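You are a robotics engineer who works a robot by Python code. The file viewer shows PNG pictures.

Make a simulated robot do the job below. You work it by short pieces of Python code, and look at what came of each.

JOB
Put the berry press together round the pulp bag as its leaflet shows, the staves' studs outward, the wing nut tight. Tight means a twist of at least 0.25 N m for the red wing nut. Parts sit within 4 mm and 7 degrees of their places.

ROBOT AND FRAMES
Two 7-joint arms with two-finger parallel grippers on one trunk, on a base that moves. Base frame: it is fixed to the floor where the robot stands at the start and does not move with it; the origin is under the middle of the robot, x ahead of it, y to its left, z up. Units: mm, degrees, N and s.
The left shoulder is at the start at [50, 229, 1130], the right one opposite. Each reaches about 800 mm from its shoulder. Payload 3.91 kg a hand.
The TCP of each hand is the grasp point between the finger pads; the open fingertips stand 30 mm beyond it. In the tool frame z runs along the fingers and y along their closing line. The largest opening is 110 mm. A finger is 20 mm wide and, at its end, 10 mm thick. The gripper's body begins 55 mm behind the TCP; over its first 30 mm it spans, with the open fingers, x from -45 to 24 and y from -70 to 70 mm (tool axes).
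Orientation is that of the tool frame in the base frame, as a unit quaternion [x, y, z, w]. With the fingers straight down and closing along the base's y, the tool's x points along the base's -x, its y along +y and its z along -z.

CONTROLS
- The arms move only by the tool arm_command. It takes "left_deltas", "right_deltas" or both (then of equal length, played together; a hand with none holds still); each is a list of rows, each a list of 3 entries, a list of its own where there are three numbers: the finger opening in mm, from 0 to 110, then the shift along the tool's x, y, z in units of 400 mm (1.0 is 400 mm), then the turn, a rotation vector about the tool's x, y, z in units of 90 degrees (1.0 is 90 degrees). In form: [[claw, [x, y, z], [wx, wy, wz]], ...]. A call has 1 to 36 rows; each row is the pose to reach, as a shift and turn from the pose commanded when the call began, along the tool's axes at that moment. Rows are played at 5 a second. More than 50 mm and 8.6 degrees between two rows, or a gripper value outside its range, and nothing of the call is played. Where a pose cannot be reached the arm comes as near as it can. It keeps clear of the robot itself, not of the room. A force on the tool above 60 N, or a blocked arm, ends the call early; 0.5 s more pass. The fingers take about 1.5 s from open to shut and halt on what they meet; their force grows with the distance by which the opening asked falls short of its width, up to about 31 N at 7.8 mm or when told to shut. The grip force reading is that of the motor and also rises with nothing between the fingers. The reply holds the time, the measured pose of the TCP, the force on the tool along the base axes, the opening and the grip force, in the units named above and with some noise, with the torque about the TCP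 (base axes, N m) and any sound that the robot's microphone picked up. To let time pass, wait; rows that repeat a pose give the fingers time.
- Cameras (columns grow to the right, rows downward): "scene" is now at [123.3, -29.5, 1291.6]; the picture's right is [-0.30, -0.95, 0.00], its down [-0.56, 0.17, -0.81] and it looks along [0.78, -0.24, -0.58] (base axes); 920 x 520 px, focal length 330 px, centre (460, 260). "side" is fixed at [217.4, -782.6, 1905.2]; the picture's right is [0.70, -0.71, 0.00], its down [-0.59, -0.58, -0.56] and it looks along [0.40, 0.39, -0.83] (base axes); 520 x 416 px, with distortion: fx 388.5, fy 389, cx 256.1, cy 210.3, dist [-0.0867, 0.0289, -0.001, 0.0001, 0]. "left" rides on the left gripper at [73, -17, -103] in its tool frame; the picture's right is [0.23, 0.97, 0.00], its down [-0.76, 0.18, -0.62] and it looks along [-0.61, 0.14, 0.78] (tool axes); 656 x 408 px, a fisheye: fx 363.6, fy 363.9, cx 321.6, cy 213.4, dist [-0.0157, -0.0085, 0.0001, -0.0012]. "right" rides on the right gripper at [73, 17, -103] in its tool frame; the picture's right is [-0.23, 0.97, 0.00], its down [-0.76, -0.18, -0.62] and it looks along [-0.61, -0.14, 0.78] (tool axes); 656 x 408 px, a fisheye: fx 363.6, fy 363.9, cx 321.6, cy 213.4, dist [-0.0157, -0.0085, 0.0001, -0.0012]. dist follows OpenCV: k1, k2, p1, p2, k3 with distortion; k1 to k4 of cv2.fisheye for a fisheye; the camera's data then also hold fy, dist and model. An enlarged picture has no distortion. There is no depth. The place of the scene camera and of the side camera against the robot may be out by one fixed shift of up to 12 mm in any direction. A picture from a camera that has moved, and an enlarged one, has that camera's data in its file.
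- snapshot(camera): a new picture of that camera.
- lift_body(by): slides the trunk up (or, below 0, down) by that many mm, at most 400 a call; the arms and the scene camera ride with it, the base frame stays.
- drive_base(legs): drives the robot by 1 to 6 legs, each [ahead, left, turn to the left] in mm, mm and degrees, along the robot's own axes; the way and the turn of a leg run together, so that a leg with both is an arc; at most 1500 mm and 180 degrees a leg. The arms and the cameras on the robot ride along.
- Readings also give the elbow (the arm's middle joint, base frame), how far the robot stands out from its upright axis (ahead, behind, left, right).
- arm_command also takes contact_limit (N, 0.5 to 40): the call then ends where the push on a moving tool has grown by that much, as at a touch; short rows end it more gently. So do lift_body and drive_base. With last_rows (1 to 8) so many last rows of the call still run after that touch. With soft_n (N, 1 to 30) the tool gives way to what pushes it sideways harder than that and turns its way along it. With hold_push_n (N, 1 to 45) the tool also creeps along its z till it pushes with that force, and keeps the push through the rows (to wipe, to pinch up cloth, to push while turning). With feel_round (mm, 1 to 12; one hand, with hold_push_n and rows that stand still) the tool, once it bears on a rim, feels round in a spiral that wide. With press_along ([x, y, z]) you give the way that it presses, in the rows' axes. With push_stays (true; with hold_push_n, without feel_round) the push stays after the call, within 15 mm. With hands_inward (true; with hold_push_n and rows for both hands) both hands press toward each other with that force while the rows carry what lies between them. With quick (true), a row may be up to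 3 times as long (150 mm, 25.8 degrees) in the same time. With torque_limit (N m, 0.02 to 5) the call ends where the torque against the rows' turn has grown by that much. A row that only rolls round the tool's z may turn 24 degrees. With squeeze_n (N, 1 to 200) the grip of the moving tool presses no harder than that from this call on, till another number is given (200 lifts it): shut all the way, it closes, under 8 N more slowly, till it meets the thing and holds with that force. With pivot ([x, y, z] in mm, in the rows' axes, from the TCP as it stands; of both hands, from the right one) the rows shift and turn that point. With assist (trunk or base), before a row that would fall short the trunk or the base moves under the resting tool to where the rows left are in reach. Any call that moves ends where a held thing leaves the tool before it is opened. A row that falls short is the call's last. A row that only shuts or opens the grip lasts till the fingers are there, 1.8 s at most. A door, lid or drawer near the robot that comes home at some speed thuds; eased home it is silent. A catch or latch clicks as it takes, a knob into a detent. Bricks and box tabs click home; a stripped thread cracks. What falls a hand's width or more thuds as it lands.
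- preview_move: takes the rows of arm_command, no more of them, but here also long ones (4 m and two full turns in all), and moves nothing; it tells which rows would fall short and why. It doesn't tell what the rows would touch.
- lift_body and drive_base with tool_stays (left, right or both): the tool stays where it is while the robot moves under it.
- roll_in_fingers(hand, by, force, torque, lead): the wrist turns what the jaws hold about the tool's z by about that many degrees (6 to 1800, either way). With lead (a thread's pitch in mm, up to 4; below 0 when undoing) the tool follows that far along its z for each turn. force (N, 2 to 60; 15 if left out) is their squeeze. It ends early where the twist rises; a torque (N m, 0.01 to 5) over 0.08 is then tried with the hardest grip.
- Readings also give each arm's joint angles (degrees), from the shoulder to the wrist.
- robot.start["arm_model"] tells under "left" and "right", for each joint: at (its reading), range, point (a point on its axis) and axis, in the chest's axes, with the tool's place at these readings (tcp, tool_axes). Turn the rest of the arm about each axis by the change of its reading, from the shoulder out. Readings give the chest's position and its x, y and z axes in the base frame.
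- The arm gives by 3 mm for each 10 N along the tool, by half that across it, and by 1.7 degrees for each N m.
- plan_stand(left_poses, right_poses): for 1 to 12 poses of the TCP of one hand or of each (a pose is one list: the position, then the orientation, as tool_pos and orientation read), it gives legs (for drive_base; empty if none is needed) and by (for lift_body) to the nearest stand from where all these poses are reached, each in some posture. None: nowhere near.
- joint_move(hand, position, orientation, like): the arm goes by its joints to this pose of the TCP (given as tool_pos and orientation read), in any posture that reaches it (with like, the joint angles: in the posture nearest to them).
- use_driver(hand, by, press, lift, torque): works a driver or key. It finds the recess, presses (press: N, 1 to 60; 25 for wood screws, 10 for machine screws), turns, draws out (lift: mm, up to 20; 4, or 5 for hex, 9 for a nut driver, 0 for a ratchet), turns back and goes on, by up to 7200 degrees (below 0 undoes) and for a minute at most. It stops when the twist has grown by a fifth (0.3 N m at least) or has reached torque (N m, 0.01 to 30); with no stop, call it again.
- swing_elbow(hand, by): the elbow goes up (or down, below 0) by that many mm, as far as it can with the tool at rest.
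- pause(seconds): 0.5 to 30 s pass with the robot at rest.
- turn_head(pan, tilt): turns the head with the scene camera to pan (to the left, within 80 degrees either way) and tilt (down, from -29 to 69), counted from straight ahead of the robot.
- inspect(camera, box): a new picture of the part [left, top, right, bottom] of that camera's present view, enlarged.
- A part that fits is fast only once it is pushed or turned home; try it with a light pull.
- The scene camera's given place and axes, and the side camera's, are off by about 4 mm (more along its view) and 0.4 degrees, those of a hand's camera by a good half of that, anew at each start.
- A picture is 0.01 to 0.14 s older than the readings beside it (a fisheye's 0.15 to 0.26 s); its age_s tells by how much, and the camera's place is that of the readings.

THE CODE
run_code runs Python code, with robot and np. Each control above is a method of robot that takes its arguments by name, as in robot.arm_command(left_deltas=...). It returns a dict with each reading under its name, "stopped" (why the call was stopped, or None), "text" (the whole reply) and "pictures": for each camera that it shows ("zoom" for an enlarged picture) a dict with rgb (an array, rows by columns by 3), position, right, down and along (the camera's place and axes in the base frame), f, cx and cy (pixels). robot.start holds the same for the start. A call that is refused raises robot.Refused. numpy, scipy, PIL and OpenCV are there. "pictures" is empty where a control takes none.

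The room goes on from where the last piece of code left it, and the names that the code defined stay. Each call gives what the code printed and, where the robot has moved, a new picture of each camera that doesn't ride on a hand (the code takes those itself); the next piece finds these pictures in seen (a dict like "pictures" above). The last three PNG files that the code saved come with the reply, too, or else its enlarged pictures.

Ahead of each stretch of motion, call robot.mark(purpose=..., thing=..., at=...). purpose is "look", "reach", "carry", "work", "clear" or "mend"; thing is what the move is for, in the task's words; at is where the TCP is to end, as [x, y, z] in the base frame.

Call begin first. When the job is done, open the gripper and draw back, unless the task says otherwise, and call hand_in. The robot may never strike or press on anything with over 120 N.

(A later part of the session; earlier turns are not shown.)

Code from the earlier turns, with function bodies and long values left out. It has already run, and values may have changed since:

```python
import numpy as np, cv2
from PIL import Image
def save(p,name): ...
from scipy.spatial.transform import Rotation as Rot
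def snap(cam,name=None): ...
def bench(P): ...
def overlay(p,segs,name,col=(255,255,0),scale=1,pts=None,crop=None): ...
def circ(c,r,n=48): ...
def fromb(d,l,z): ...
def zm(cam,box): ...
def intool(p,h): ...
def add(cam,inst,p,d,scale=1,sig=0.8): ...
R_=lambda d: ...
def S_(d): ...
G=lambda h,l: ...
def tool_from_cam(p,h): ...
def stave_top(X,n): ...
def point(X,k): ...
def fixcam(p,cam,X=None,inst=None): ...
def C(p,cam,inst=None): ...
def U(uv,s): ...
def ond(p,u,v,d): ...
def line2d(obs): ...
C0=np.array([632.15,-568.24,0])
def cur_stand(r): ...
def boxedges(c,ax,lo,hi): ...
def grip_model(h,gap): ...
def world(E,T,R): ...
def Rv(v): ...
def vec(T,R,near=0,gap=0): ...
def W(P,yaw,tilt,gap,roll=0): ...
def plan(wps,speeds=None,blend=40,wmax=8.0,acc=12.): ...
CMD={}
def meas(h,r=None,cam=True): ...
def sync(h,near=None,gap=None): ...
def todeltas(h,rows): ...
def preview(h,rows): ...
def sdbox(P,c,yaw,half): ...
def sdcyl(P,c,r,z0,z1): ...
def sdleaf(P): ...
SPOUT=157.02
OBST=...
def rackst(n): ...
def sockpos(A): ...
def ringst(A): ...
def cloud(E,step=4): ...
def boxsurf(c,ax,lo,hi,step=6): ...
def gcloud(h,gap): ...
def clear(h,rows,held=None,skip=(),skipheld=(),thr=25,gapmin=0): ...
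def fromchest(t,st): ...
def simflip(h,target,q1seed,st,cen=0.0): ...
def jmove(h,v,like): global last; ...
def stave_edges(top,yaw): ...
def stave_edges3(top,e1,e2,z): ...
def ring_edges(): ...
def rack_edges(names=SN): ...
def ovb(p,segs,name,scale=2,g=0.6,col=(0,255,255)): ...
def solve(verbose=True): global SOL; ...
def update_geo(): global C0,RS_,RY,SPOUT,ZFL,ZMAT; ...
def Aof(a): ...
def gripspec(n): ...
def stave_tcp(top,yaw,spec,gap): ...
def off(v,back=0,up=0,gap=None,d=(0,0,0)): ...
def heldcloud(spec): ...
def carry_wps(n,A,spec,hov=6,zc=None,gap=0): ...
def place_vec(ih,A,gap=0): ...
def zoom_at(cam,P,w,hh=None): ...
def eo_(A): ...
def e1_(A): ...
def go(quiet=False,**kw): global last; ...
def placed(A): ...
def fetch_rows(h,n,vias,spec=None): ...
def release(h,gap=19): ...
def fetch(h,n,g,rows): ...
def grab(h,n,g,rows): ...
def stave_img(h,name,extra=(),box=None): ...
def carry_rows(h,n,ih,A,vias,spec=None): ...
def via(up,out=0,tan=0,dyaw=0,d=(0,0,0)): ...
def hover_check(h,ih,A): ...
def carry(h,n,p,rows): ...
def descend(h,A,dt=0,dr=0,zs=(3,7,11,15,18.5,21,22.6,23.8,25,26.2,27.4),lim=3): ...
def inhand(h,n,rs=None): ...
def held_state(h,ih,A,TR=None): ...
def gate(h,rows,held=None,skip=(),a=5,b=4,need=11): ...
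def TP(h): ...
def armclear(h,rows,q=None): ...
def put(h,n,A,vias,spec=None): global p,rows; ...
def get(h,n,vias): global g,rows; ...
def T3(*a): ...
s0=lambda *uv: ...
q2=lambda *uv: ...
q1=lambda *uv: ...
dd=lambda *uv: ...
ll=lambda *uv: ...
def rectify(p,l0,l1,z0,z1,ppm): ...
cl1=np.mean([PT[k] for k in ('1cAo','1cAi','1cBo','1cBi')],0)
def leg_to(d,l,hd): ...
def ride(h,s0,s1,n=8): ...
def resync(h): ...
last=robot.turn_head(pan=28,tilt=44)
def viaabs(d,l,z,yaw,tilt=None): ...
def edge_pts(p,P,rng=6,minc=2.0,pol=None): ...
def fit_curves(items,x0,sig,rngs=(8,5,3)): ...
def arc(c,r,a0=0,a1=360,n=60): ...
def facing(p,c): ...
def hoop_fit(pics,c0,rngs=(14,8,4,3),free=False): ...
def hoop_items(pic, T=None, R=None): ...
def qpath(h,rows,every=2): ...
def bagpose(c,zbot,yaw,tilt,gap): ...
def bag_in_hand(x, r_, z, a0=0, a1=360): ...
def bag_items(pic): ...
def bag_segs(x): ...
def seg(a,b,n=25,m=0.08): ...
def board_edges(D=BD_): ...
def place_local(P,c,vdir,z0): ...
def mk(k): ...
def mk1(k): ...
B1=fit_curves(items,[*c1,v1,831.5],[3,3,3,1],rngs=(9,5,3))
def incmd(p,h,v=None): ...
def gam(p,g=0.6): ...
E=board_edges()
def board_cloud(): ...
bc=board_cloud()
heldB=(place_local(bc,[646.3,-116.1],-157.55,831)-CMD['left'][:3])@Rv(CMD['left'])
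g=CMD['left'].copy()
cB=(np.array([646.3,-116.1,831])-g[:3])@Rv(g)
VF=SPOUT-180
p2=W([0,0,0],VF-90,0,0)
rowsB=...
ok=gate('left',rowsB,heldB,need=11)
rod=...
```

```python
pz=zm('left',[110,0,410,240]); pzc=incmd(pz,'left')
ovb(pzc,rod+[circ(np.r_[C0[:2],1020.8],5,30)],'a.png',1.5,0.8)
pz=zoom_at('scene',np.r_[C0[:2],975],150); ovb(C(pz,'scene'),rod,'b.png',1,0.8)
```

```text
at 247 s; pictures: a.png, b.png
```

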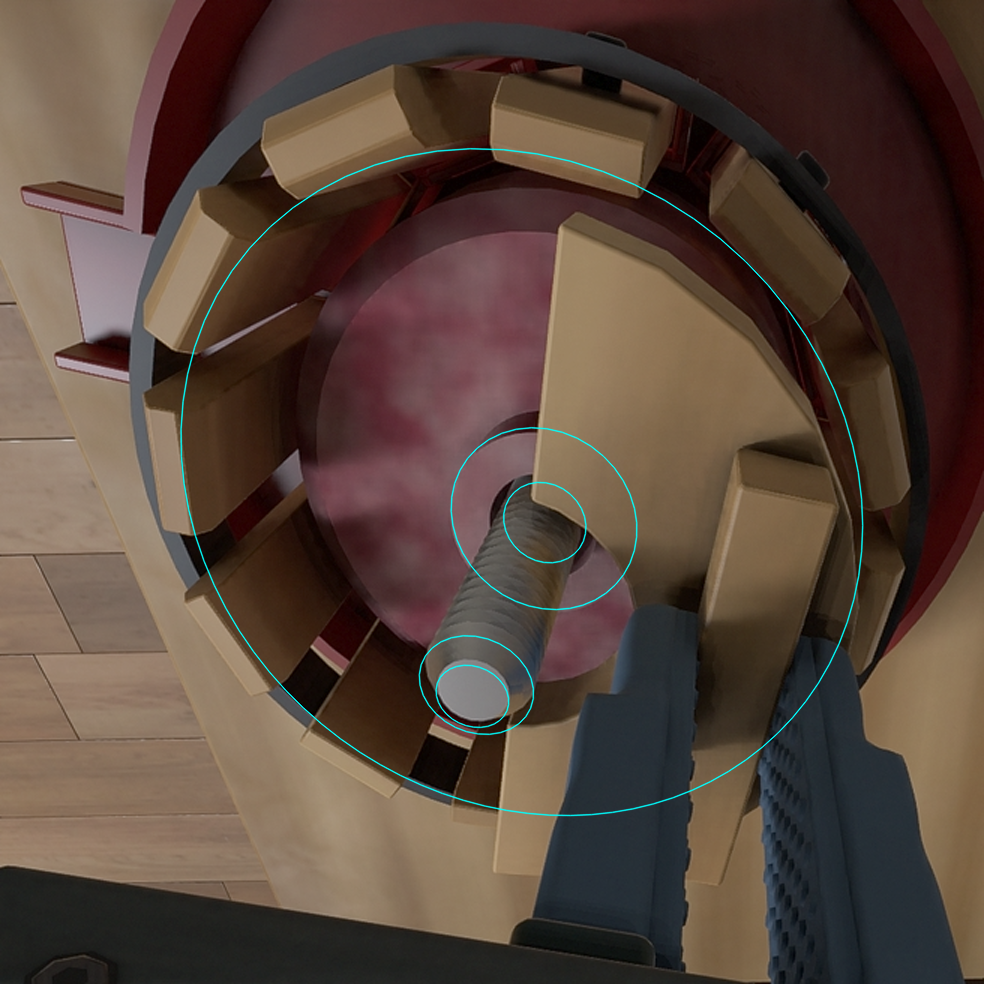

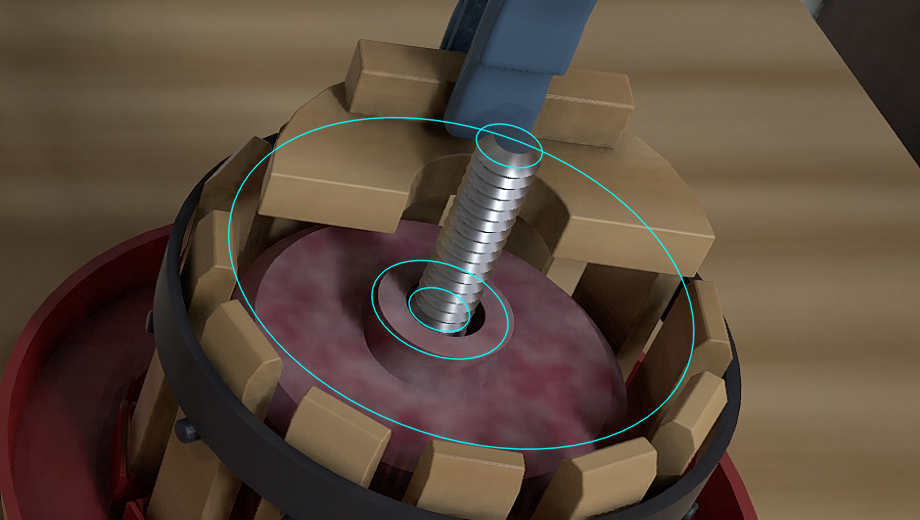

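```python
rows=[off(p2,up=u) for u in (37,32,27,22,17,12,8,5,2.5,0.5,-1,-2.5)]
r=go(left=rows,contact_limit=3)
print(r['stopped'],CMD['left'],p2)
pz=zm('left',[110,0,410,260]); pzc=incmd(pz,'left')
c_=np.r_[C0[:2],940.3]
ovb(pzc,rod+[place_local(E[k],c_,VF,c_[2]) for k in ('sA','sB','notch','top')],'a.png',1.3,0.8)
```

```text
t=250.1 n=12 left pose [ 665.2  -583.1   991.9  -113.26    0.06   -0.1 ] err [-0.22 -1.28  0.02 -0.29  0.06 -0.1 ] F [0.0, -0.7, 0.1] M [0.02, 0.0, 0.01] gap 13.1 31.1 q [78.8, 3.2, -77.7, 50.3, 74.0, -91.6, -28.1]
  >> ["stopped in row 12 (left hand): the force on the tool changed by as much as was asked; the commanded pose now lies on the row's line, as far along as the tool got"]
stopped in row 12 (left hand): the force on the tool changed by as much as was asked; the commanded pose now lies on the row's line, as far along as the tool got [ 665.42 -581.82  991.88 -112.96    0.      0.      0.  ] [ 665.42 -581.82  988.8  -112.96    0.      0.      0.  ]
at 250 s; pictures: scene, side, a.png
```

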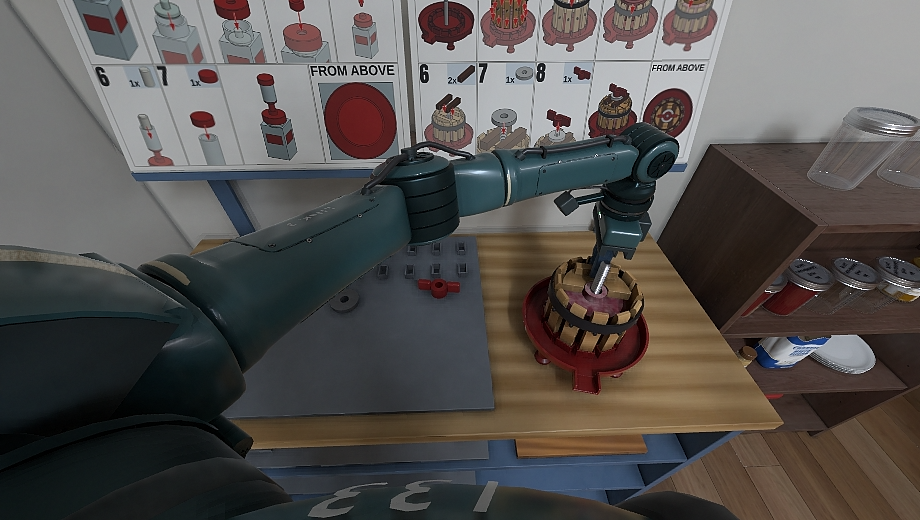

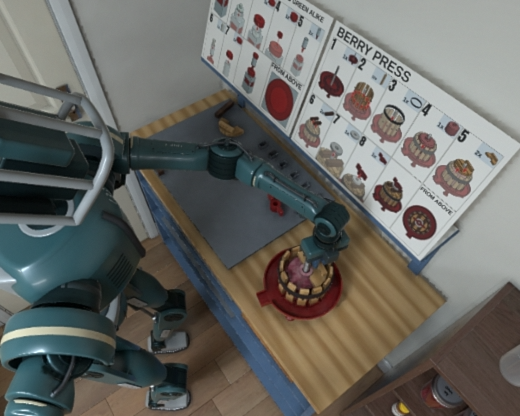

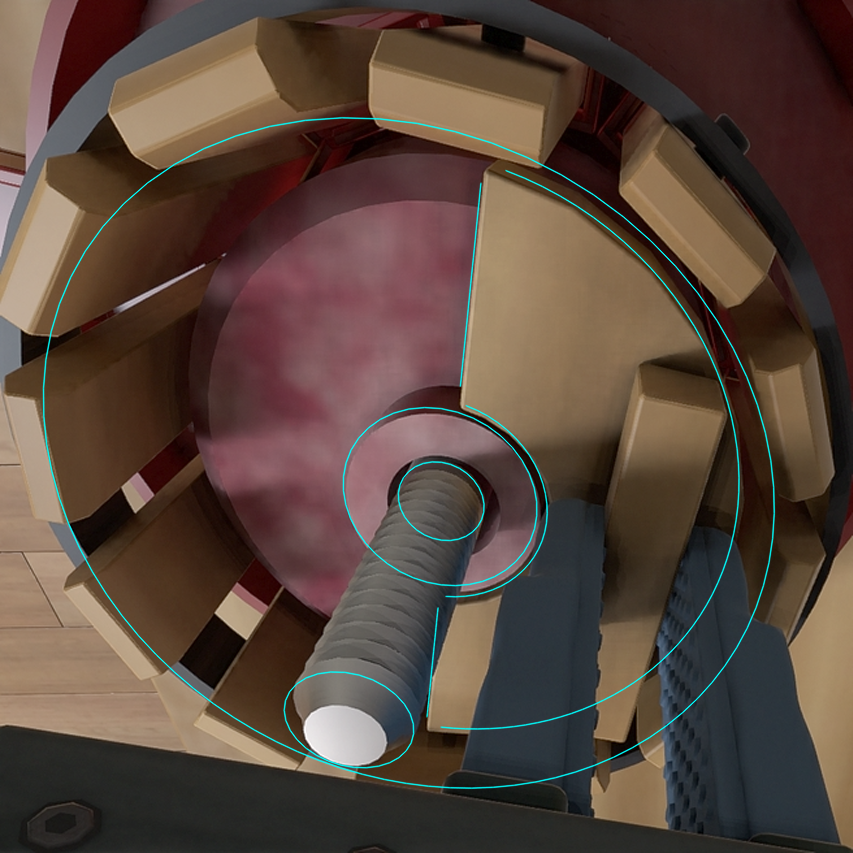

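```python
pz=zoom_at('scene',np.r_[C0[:2],960],130); save(pz,'a.png')
bot=[place_local(seg([-56,1.5,0],[-20,1.5,0],8,0),c_,VF,940.3),place_local(seg([56,1.5,0],[20,1.5,0],8,0),c_,VF,940.3)]
ovb(C(pz,'scene'),bot+[place_local(E[k],c_,VF,c_[2]) for k in ('sA','sB','notch','ci')],'b.png',1,0.8)
print(last['text'])
```

```text
time: 250.1
left_tool_pos: [665.2, -583.1, 991.9]
left_orientation: [0.835, 0.55, 0.0, 0.001]
left_force: [0.0, -0.7, 0.1]
left_moment: [0.02, 0.0, 0.01]
left_finger_gap: 13.1
left_grip_force: 31.1
left_joint angles: [78.8, 3.2, -77.7, 50.3, 74.0, -91.6, -28.1]
left_elbow: [621.4, -284.3, 1180.3]
right_tool_pos: [211.3, -848.8, 1075.0]
right_orientation: [0.385, 0.886, -0.102, 0.237]
right_force: [-0.7, 1.1, -0.2]
right_moment: [-0.02, 0.01, 0.01]
right_finger_gap: 40.1
right_grip_force: 0.0
right_joint angles: [41.0, 104.6, -47.7, 119.7, 81.1, -53.4, 32.7]
right_elbow: [-121.9, -653.1, 1288.3]
left joints allow a turn about the tool's z of: [140.0, -200.0]
trunk travel left (down, up): [-454.0, 49.0]
robot x, y, heading: [200.1, -233.4, -39.7]
stands out: [639.0, 295.0, 297.0, 595.0]
chest position: [202.1, -234.8, 1234.7]
chest axes: [[0.7719, -0.6358, 0.0001], [0.6358, 0.7719, 0.0001], [-0.0001, 0.0, 1.0]]
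head pan, tilt: [28.1, 44.0]
stops so far: 1
stopped in row 12 (left hand): the force on the tool changed by as much as was asked; the commanded pose now lies on the row's line, as far along as the tool got
at 250 s; pictures: a.png, b.png
```

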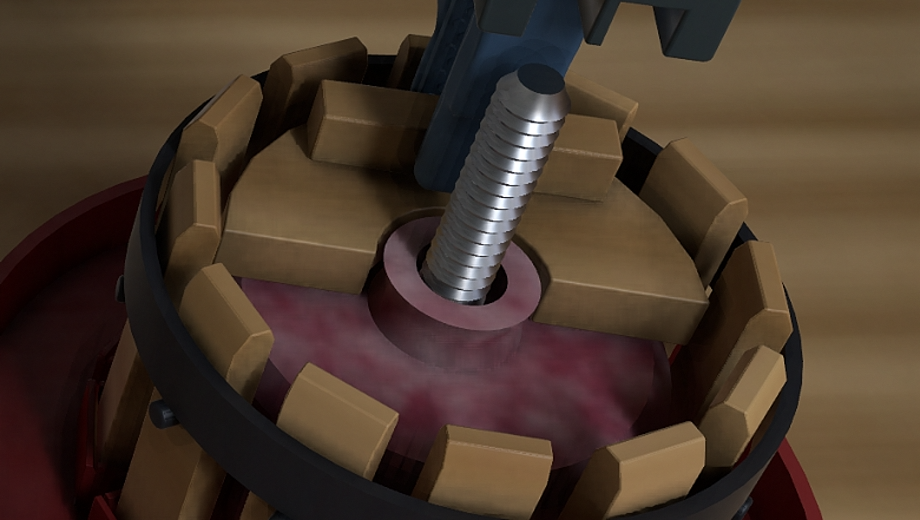

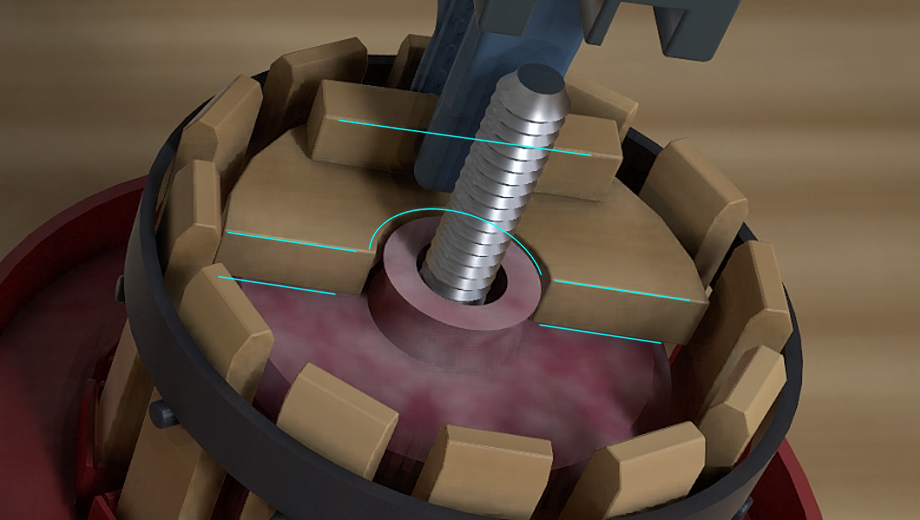

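```python
print(B1, cl1)
def boardpose(c,vdir,z0,vt,zt,T,gap):
    tip=place_local(np.array([[0,vt,zt]]),c,vdir,z0)[0]; w=W(tip,(vdir+180+180)%360-180,T,gap); w[:3]-=30*Rv(w)[:,2]; return w
for T in (14,17,20,23,26):
    g1_=boardpose(B1[:2],-176,831,29,27,T,88)
    print(T,clear('left',[off(g1_,back=40),g1_,off(g1_,up=15)],skip=('board1',),thr=40))
for (vt,zt) in [(29,27),(27,26),(26,25),(25,24),(27,24)]:
  for drop in (0,3,5,7):
    p1=boardpose(C0,SPOUT,940.8+drop,vt,zt,20,74)
    cl=clear('left',[p1,off(p1,up=1)],thr=8,skip=('bagset',)); print(vt,zt,drop,min([v[0] for v in cl.values()]+[9]),cl)
```

```text
[ 949.3    58.4  -175.    833.52] [911.66  54.88 864.32]
14 {'shelf': (-7.5, 1.5), 'blockB': (23.8, 1.0), 'mat': (24.6, 1.0)}
17 {'shelf': (-4.5, 2.0), 'blockB': (24.1, 1.0), 'mat': (24.1, 1.0)}
20 {'shelf': (6.0, 2.0), 'blockB': (24.4, 1.0), 'mat': (23.6, 1.0)}
23 {'shelf': (16.4, 2.0), 'mat': (23.2, 1.0), 'blockB': (24.7, 1.0)}
26 {'shelf': (26.7, 2.0), 'mat': (22.7, 1.0), 'blockB': (25.0, 1.0)}
29 27 0 0.0 {'r-173': (0.0, 0.0), 'r-53': (0.0, 0.0), 'r-83': (6.1, 0.0), 'r-143': (6.1, 0.0)}
29 27 3 0.2 {'r-173': (0.2, 1.0), 'r-53': (0.2, 1.0), 'r-83': (7.2, 0.0), 'r-143': (7.2, 0.0)}
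29 27 5 0.2 {'r-173': (0.2, 1.0), 'r-53': (0.2, 1.0), 'r-83': (7.6, 0.0), 'r-143': (7.6, 0.0)}
29 27 7 0.7 {'r-173': (0.7, 0.0), 'r-53': (0.7, 0.0)}
27 26 0 0.4 {'r-173': (0.4, 0.0), 'r-53': (0.4, 0.0), 'r-83': (7.7, 0.0), 'r-143': (7.7, 0.0)}
27 26 3 0.4 {'r-173': (0.4, 0.0), 'r-53': (0.4, 0.0)}
27 26 5 1.2 {'r-173': (1.2, 1.0), 'r-53': (1.2, 1.0)}
27 26 7 1.2 {'r-173': (1.2, 0.5), 'r-53': (1.2, 0.5)}
26 25 0 0.2 {'r-173': (0.2, 0.0), 'r-53': (0.2, 0.0)}
26 25 3 0.9 {'r-173': (0.9, 0.0), 'r-53': (0.9, 0.0)}
26 25 5 1.2 {'r-173': (1.2, 0.0), 'r-53': (1.2, 0.0)}
26 25 7 1.7 {'r-173': (1.7, 1.0), 'r-53': (1.7, 1.0)}
25 24 0 0.7 {'r-173': (0.7, 0.0), 'r-53': (0.7, 0.0)}
25 24 3 1.4 {'r-173': (1.4, 0.0), 'r-53': (1.4, 0.0)}
25 24 5 1.4 {'r-173': (1.4, 0.0), 'r-53': (1.4, 0.0)}
25 24 7 2.2 {'r-173': (2.2, 1.0), 'r-53': (2.2, 1.0)}
27 24 0 -0.3 {'r-173': (-0.3, 0.0), 'r-53': (-0.3, 0.0), 'r-83': (6.9, 0.0), 'r-143': (6.9, 0.0)}
27 24 3 0.4 {'r-173': (0.4, 0.0), 'r-53': (0.4, 0.0), 'r-83': (7.8, 0.0), 'r-143': (7.8, 0.0)}
27 24 5 0.4 {'r-173': (0.4, 0.0), 'r-53': (0.4, 0.0)}
27 24 7 1.2 {'r-173': (1.2, 1.0), 'r-53': (1.2, 1.0)}
at 250 s; pictures: none, as the robot has not moved
```

```python
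def sdboard(c,vdir,z0):
    def f(P):
        L=Rot.from_euler('z',-(vdir-90),degrees=True).apply(P-np.array([c[0],c[1],z0]))
        rr=np.hypot(L[:,0],L[:,1]); a=np.maximum(np.maximum(rr-56,20-rr),1.5-L[:,1]); q=np.c_[a,np.abs(L[:,2]-8)-8]
        d1=np.linalg.norm(np.maximum(q,0),axis=1)+np.minimum(q.max(1),0)
        return np.minimum(d1,sdbox(L,[0,36.3,24],0,np.array([35,7,8])))
    return f
OBST['boardF']=sdboard(C0[:2]+e1_(VF)[:2]*0.5,VF,940.8)
g1_=boardpose(B1[:2],-176,831,27,26,23,88); print(g1_)
s=off(CMD['left'],gap=19)
rows1=plan([s,off(s,up=32),W(fromb(765,-340,1045),-88,6,40),W(fromb(800,60,990),-15,20,80),off(g1_,back=85),off(g1_,back=36)],[14,35,45,35,20],blend=[18,80,80,30],acc=9)
qpath('left',rows1,2); print(armclear('left',rows1)); ok=gate('left',rows1,need=9)
```

```text
[910.68  55.7  884.62   4.    23.     0.    88.  ]
0 [ 750. -467.  998.] [-113.    0.] [ 79.   4. -78.  51.  74. -92. -27.] dq 1.0 0.0
2 [ 752. -456. 1025.] [-111.    1.] [ 81.   7. -76.  56.  76. -95. -24.] dq 5.0 0.0
4 [ 758. -400. 1035.] [-100.    3.] [ 79.  20. -74.  73.  77. -95.  -9.] dq 9.0 0.0
6 [ 766. -328. 1040.] [-86.   6.] [ 76.  35. -72.  90.  78. -94.   5.] dq 8.0 0.0
8 [ 773. -247. 1032.] [-71.   9.] [ 72.  51. -69. 103.  78. -90.  18.] dq 8.0 0.0
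10 [ 780. -164. 1021.] [-56.  12.] [ 67.  66. -67. 112.  77. -84.  27.] dq 8.0 0.0
12 [ 788.  -82. 1010.] [-41.  15.] [ 61.  82. -67. 117.  75. -74.  35.] dq 7.0 0.0
14 [795.   1. 998.] [-26.  18.] [ 57.  95. -70. 118.  74. -64.  41.] dq 6.0 0.0
16 [811.  76. 986.] [-13.  20.] [ 55. 102. -74. 112.  74. -55.  45.] dq 4.0 0.0
18 [835. 140. 974.] [-4. 22.] [ 54. 103. -77. 103.  76. -50.  45.] dq 5.0 0.0
20 [860. 191. 954.] [ 3. 23.] [ 52. 100. -79.  92.  78. -46.  44.] dq 6.0 0.0
22 [874. 198. 923.] [ 4. 23.] [ 51.  96. -81.  85.  79. -42.  43.] dq 3.0 0.0
({'shelf': (29, 23)}, 20, array([ 51.,  95., -81.,  84.,  79., -41.,  43.]), array([ 550.,  243., 1241.]))
gate True 24 {'rod': (3.8, 1.5), 'r97': (10.5, 0.0), 'r67': (3.8, 0.0), 'r37': (10.7, 0.0), 'hoopset': (14.3, 0.0), 'bagset': (12.6, 0.0), 'boardF': (2.5, 0.0), 'shelf': (23.1, 21.0), 'board1': (21.9, 23.0)} mid {} every row is in reach
at 250 s; pictures: scene, side
```

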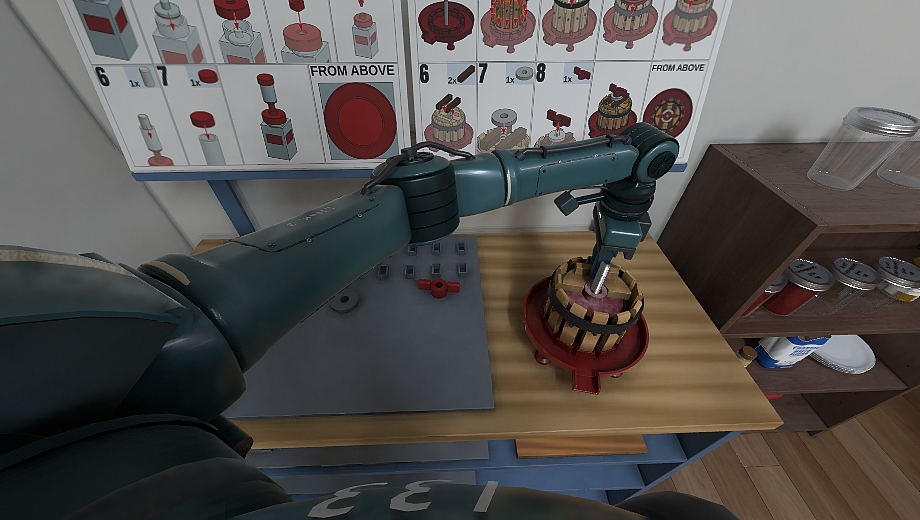

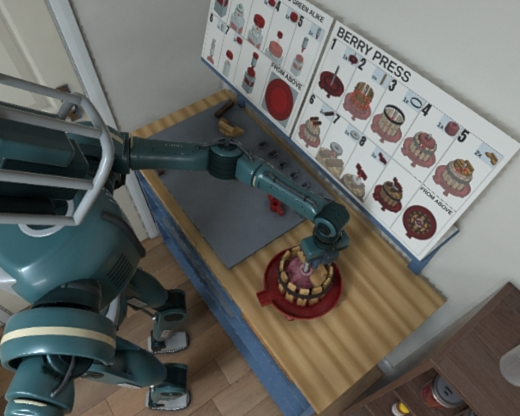

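```python
rows1=plan([s,off(s,up=22),off(s,up=42,d=e1_(VF)*5),W(fromb(770,-400,1045),-100,3,20),W(fromb(772,-300,1040),-80,7,42),W(fromb(800,60,990),-15,20,80),off(g1_,back=85),off(g1_,back=36)],[14,20,35,45,42,32,18],blend=[10,15,40,60,80,30],acc=9)
ok=gate('left',rows1,need=9)
if ok:
    robot.mark(purpose='clear',thing='half board',at=off(s,up=22)[:3].round(1).tolist())
    release('left',19)
    print(last['left_finger_gap'],last['left_force'])
    robot.mark(purpose='reach',thing='second half board',at=g1_[:3].round(1).tolist())
    r=go(left=list(rows1)+[rows1[-1]])
    ph=snap('left'); pc=incmd(ph,'left')
    ovb(pc,[place_local(E[k],B1[:2],-176,831) for k in E],'a.png',2)
    pz=zoom_at('scene',np.r_[C0[:2],960],130)
    ovb(C(pz,'scene'),bot+[place_local(E[k],c_,VF,c_[2]) for k in ('sA','sB','notch','ci')],'b.png',1,0.8)
```

```text
gate True 25 {'rod': (4.3, 0.0), 'r97': (10.5, 0.0), 'r67': (3.8, 0.0), 'r37': (10.7, 0.0), 'hoopset': (14.3, 0.0), 'bagset': (12.7, 0.0), 'boardF': (2.5, 0.0), 'shelf': (23.1, 22.0), 'board1': (21.9, 24.0)} mid {'shelf': (29.5, 15.0)} every row is in reach
18.9 [0.0, 0.7, 0.1]
t=255.9 n=26 left pose [896.2   54.2  918.2    3.88  22.98   0.09] err [-0.44 -0.52  0.45 -0.12 -0.02  0.09] F [-0.2, -0.4, -0.3] M [0.02, 0.03, 0.01] gap 87.4 0.0 q [44.1, 94.8, -75.2, 84.2, 79.6, -41.2, 42.8]
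at 256 s; pictures: scene, side, a.png, b.png
```

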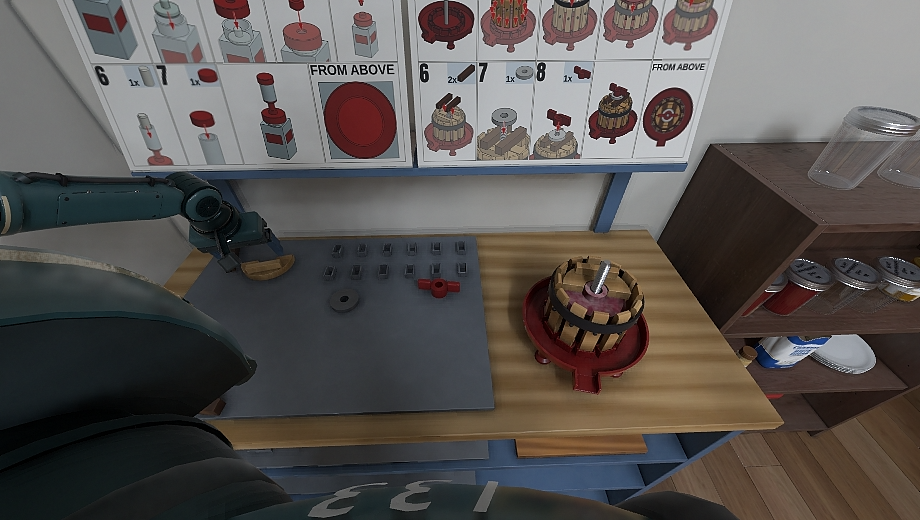

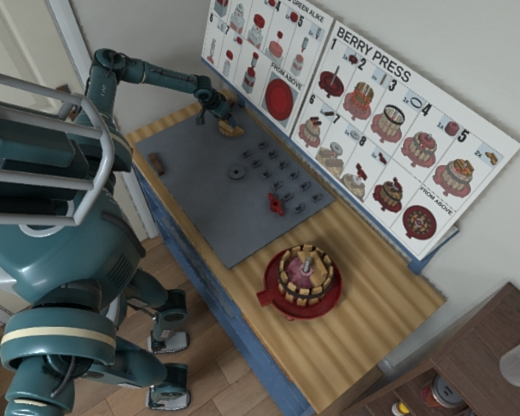

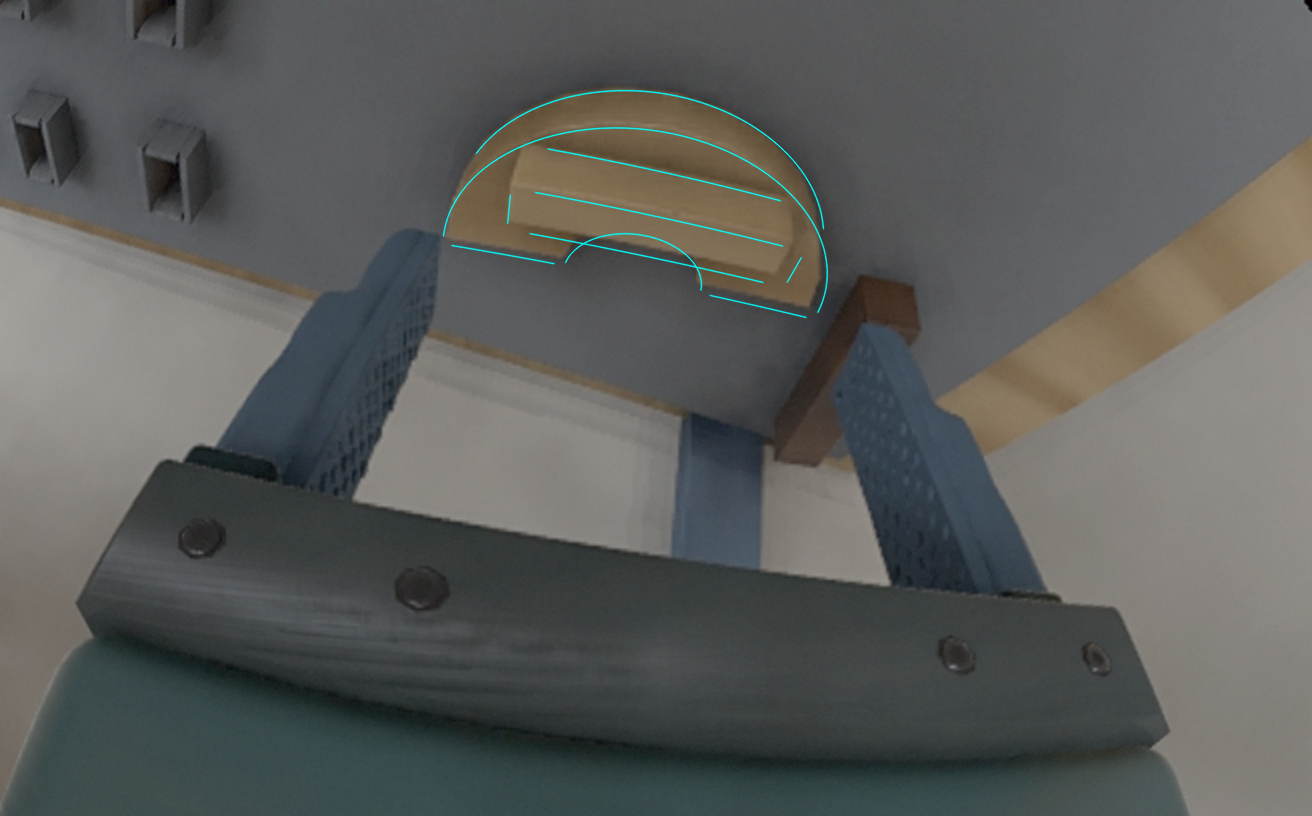

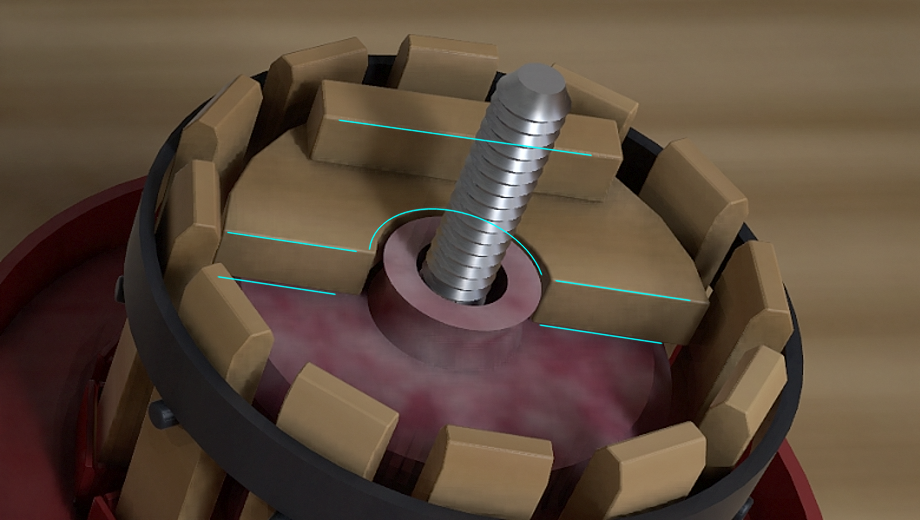

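```python
pz=zm('left',[200,20,480,250]); pzc=gam(incmd(pz,'left'))
ks=['sA','sB','ci','eA','eB','bot','co']
x=fit_curves([(pzc,mk1(k)) for k in ks],[946.5,57.5,-176,830],[5,5,3,3],rngs=(14,8,5,3))
ovb(pzc,[mk1(k)(x) for k in E],'a.png',1.5,1)
save(gam(pz),'b.png')
```

```text
fit [ 953.23   58.56 -174.89  824.57] med res 0.4 n 174
at 256 s; pictures: a.png, b.png
```

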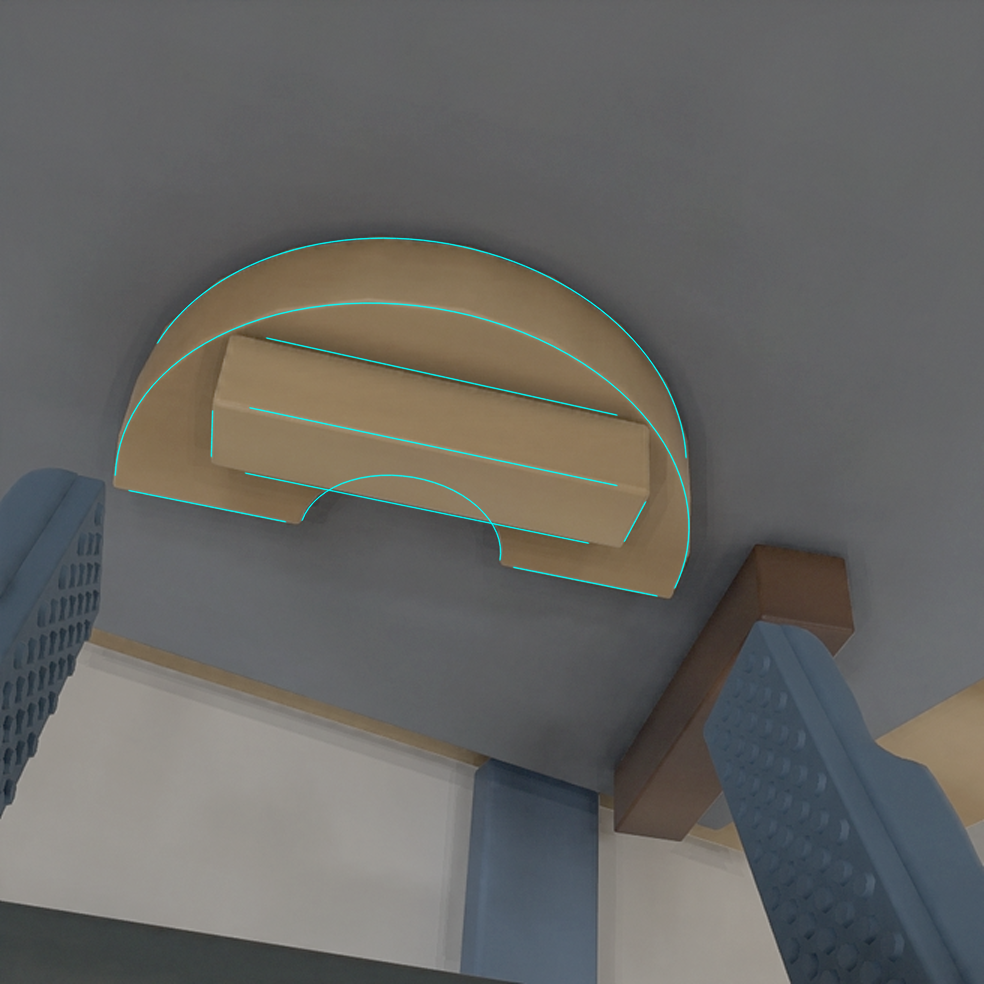

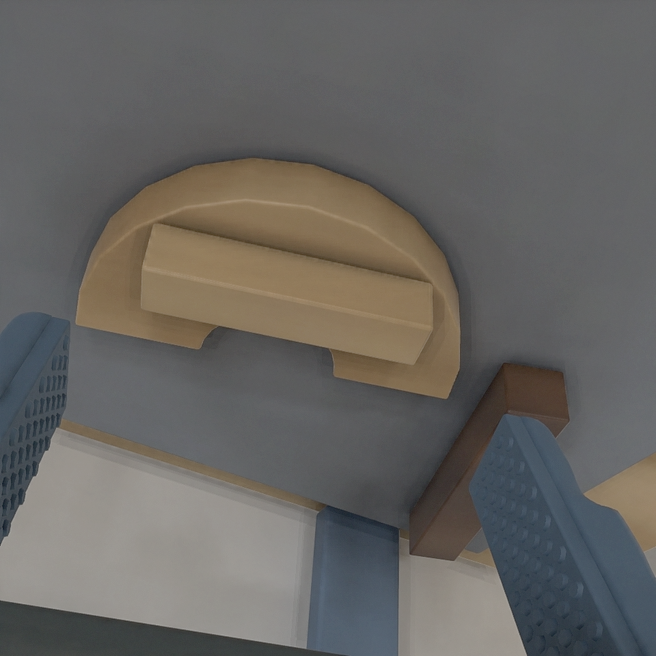

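```python
ps=zoom_at('scene',np.array([925,58,850]),100); psc=gam(C(ps,'scene'))
pd=zoom_at('side',np.array([925,58,850]),70); pdc=gam(C(pd,'side','d0'))
xa=[949.3,58.4,-175,831]
for nm,p_ in (('a.png',psc),('b.png',pdc)):
    overlay(p_,[mk1(k)(x) for k in E],nm,col=(0,255,255),scale=1)
    im=np.array(Image.open(nm).convert('RGB')); q=dict(p_); q['rgb']=im
    overlay(q,[mk1(k)(xa) for k in E],nm,col=(255,0,255),scale=1)
```

```text
at 256 s; pictures: a.png, b.png
```

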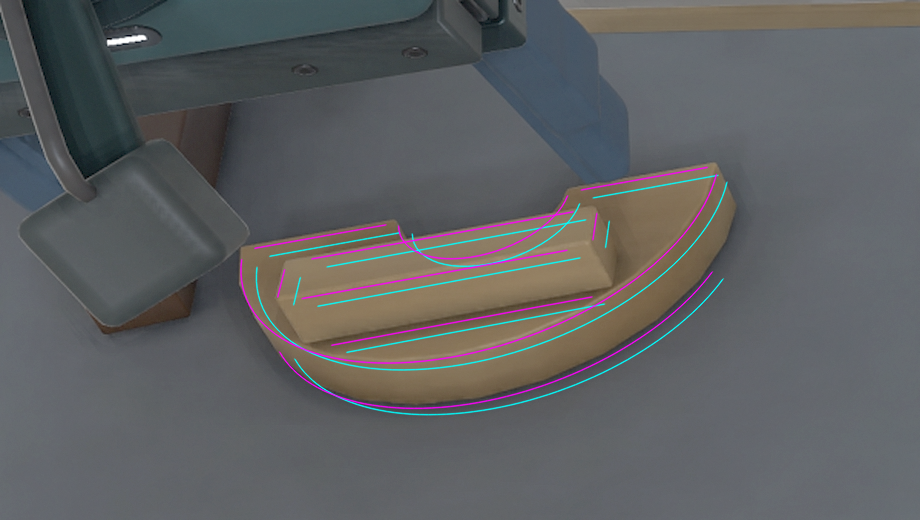

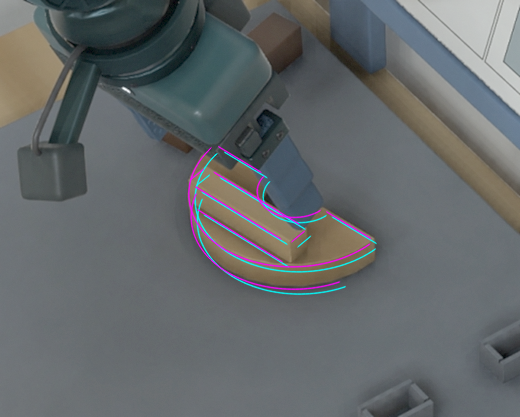

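```python
ps2=zoom_at('scene',np.array([880,58,930]),200); ps2c=gam(C(ps2,'scene'))
G=world(grip_model('left',87.4),CMD['left'][:3],Rv(CMD['left']))
overlay(ps2c,G,'a.png',col=(0,255,255),scale=1)
overlay(gam(pc),G[24+12:-4],'b.png',col=(0,255,255),scale=2)
print(ph['position'],pc['position'],ph['along'],pc['along'],ph['age_s'] if 'age_s' in ph else None)
print(pz['position'],pzc['position'],pz['along'],pzc['along'],pz['right'],pzc['right'],pz['f'],pzc['f'],pz['cx'],pz['cy'])
```

```text
[792.1  29.2 984.9] [791.73  29.82 983.57] [ 0.85  0.2  -0.48] [ 0.85  0.2  -0.49] 0.241
[792.1  29.2 984.9] [791.73  29.82 983.57] [ 0.85  0.2  -0.48] [ 0.85  0.2  -0.49] [-0.27  0.96 -0.09] [-0.27  0.96 -0.09] 714.8 714.8 279.0 519.2
at 256 s; pictures: a.png, b.png
```

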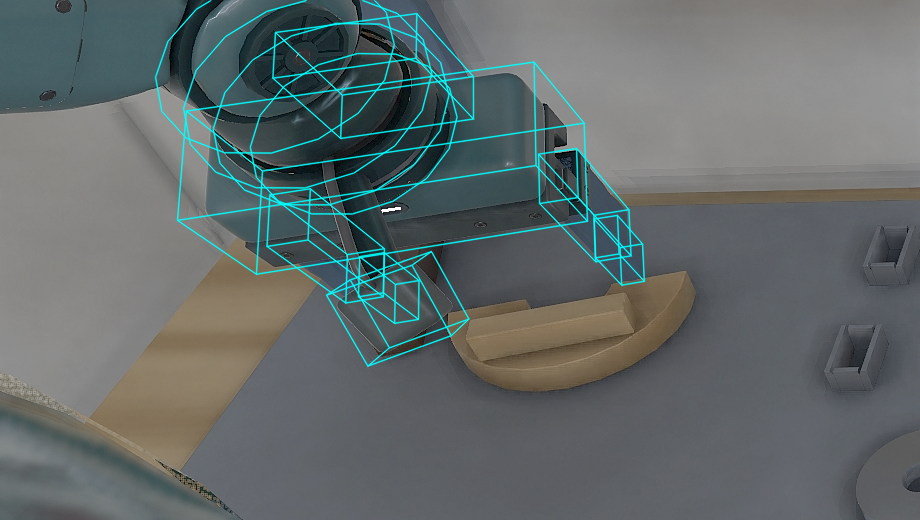

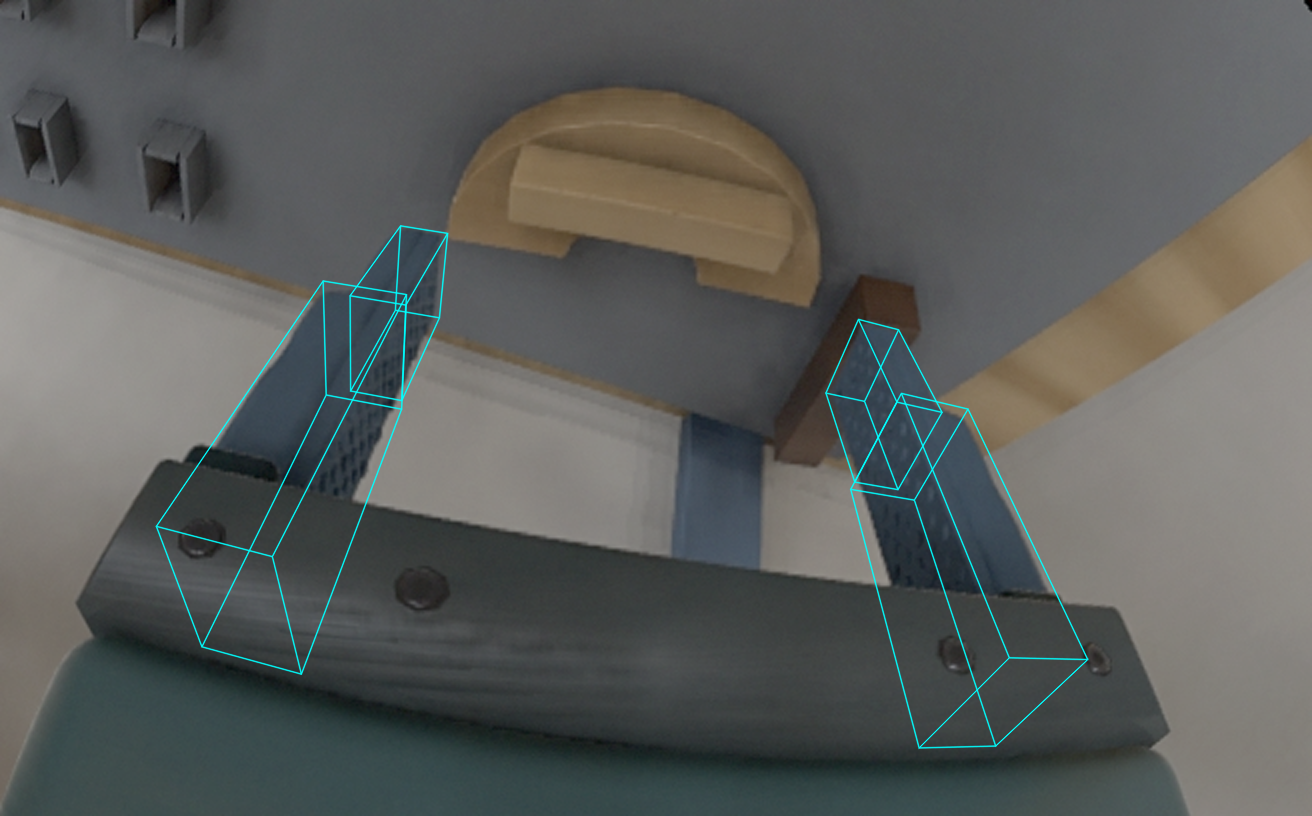

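```python
B1n=[950.0,58.4,-174.9,831.5]
g1_=boardpose(B1n[:2],B1n[2],B1n[3],27.3,25.5,23,86); print(g1_,CMD['left'])
c0=CMD['left'].copy()
rows=[c0+(g1_-c0)*u for u in (0.12,0.26,0.4,0.54,0.68,0.8,0.9,0.97,1)]
print(clear('left',rows,skip=('board1',)))
r=go(left=rows,contact_limit=4)
if not r['stopped']:
    r=go(left=[off(g1_,gap=0)])
    pz=zm('left',[170,20,500,320]); pzc=gam(incmd(pz,'left'))
    ovb(pzc,[mk1(k)(B1n) for k in E],'a.png',1.5,1)
    save(gam(zoom_at('side',np.array([925,58,850]),60)),'b.png')
```

```text
[911.13  54.93 884.62   5.1   23.     0.    86.  ] [896.64  54.72 917.75   4.    23.     0.    88.  ]
{'shelf': (17.3, 5.5), 'mat': (22.2, 8.0), 'blockB': (24.7, 8.0)}
t=258.4 n=9 left pose [910.9   53.9  884.     4.78  23.1   -0.08] err [-0.23 -1.03 -0.62 -0.32  0.1  -0.08] F [-0.2, -0.4, 0.0] M [0.0, -0.01, 0.04] gap 86.3 0.1 q [42.6, 89.1, -76.0, 76.9, 79.6, -38.5, 42.2]
t=259.5 n=1 left pose [910.8   54.   884.     4.76  23.1   -0.2 ] err [-0.33 -0.93 -0.62 -0.34  0.1  -0.2 ] F [0.5, -0.1, 0.1] M [-0.01, 0.01, -0.01] gap 68.9 30.5 q [42.6, 89.1, -76.0, 76.9, 79.4, -38.6, 42.3]
at 260 s; pictures: scene, side, a.png, b.png
```

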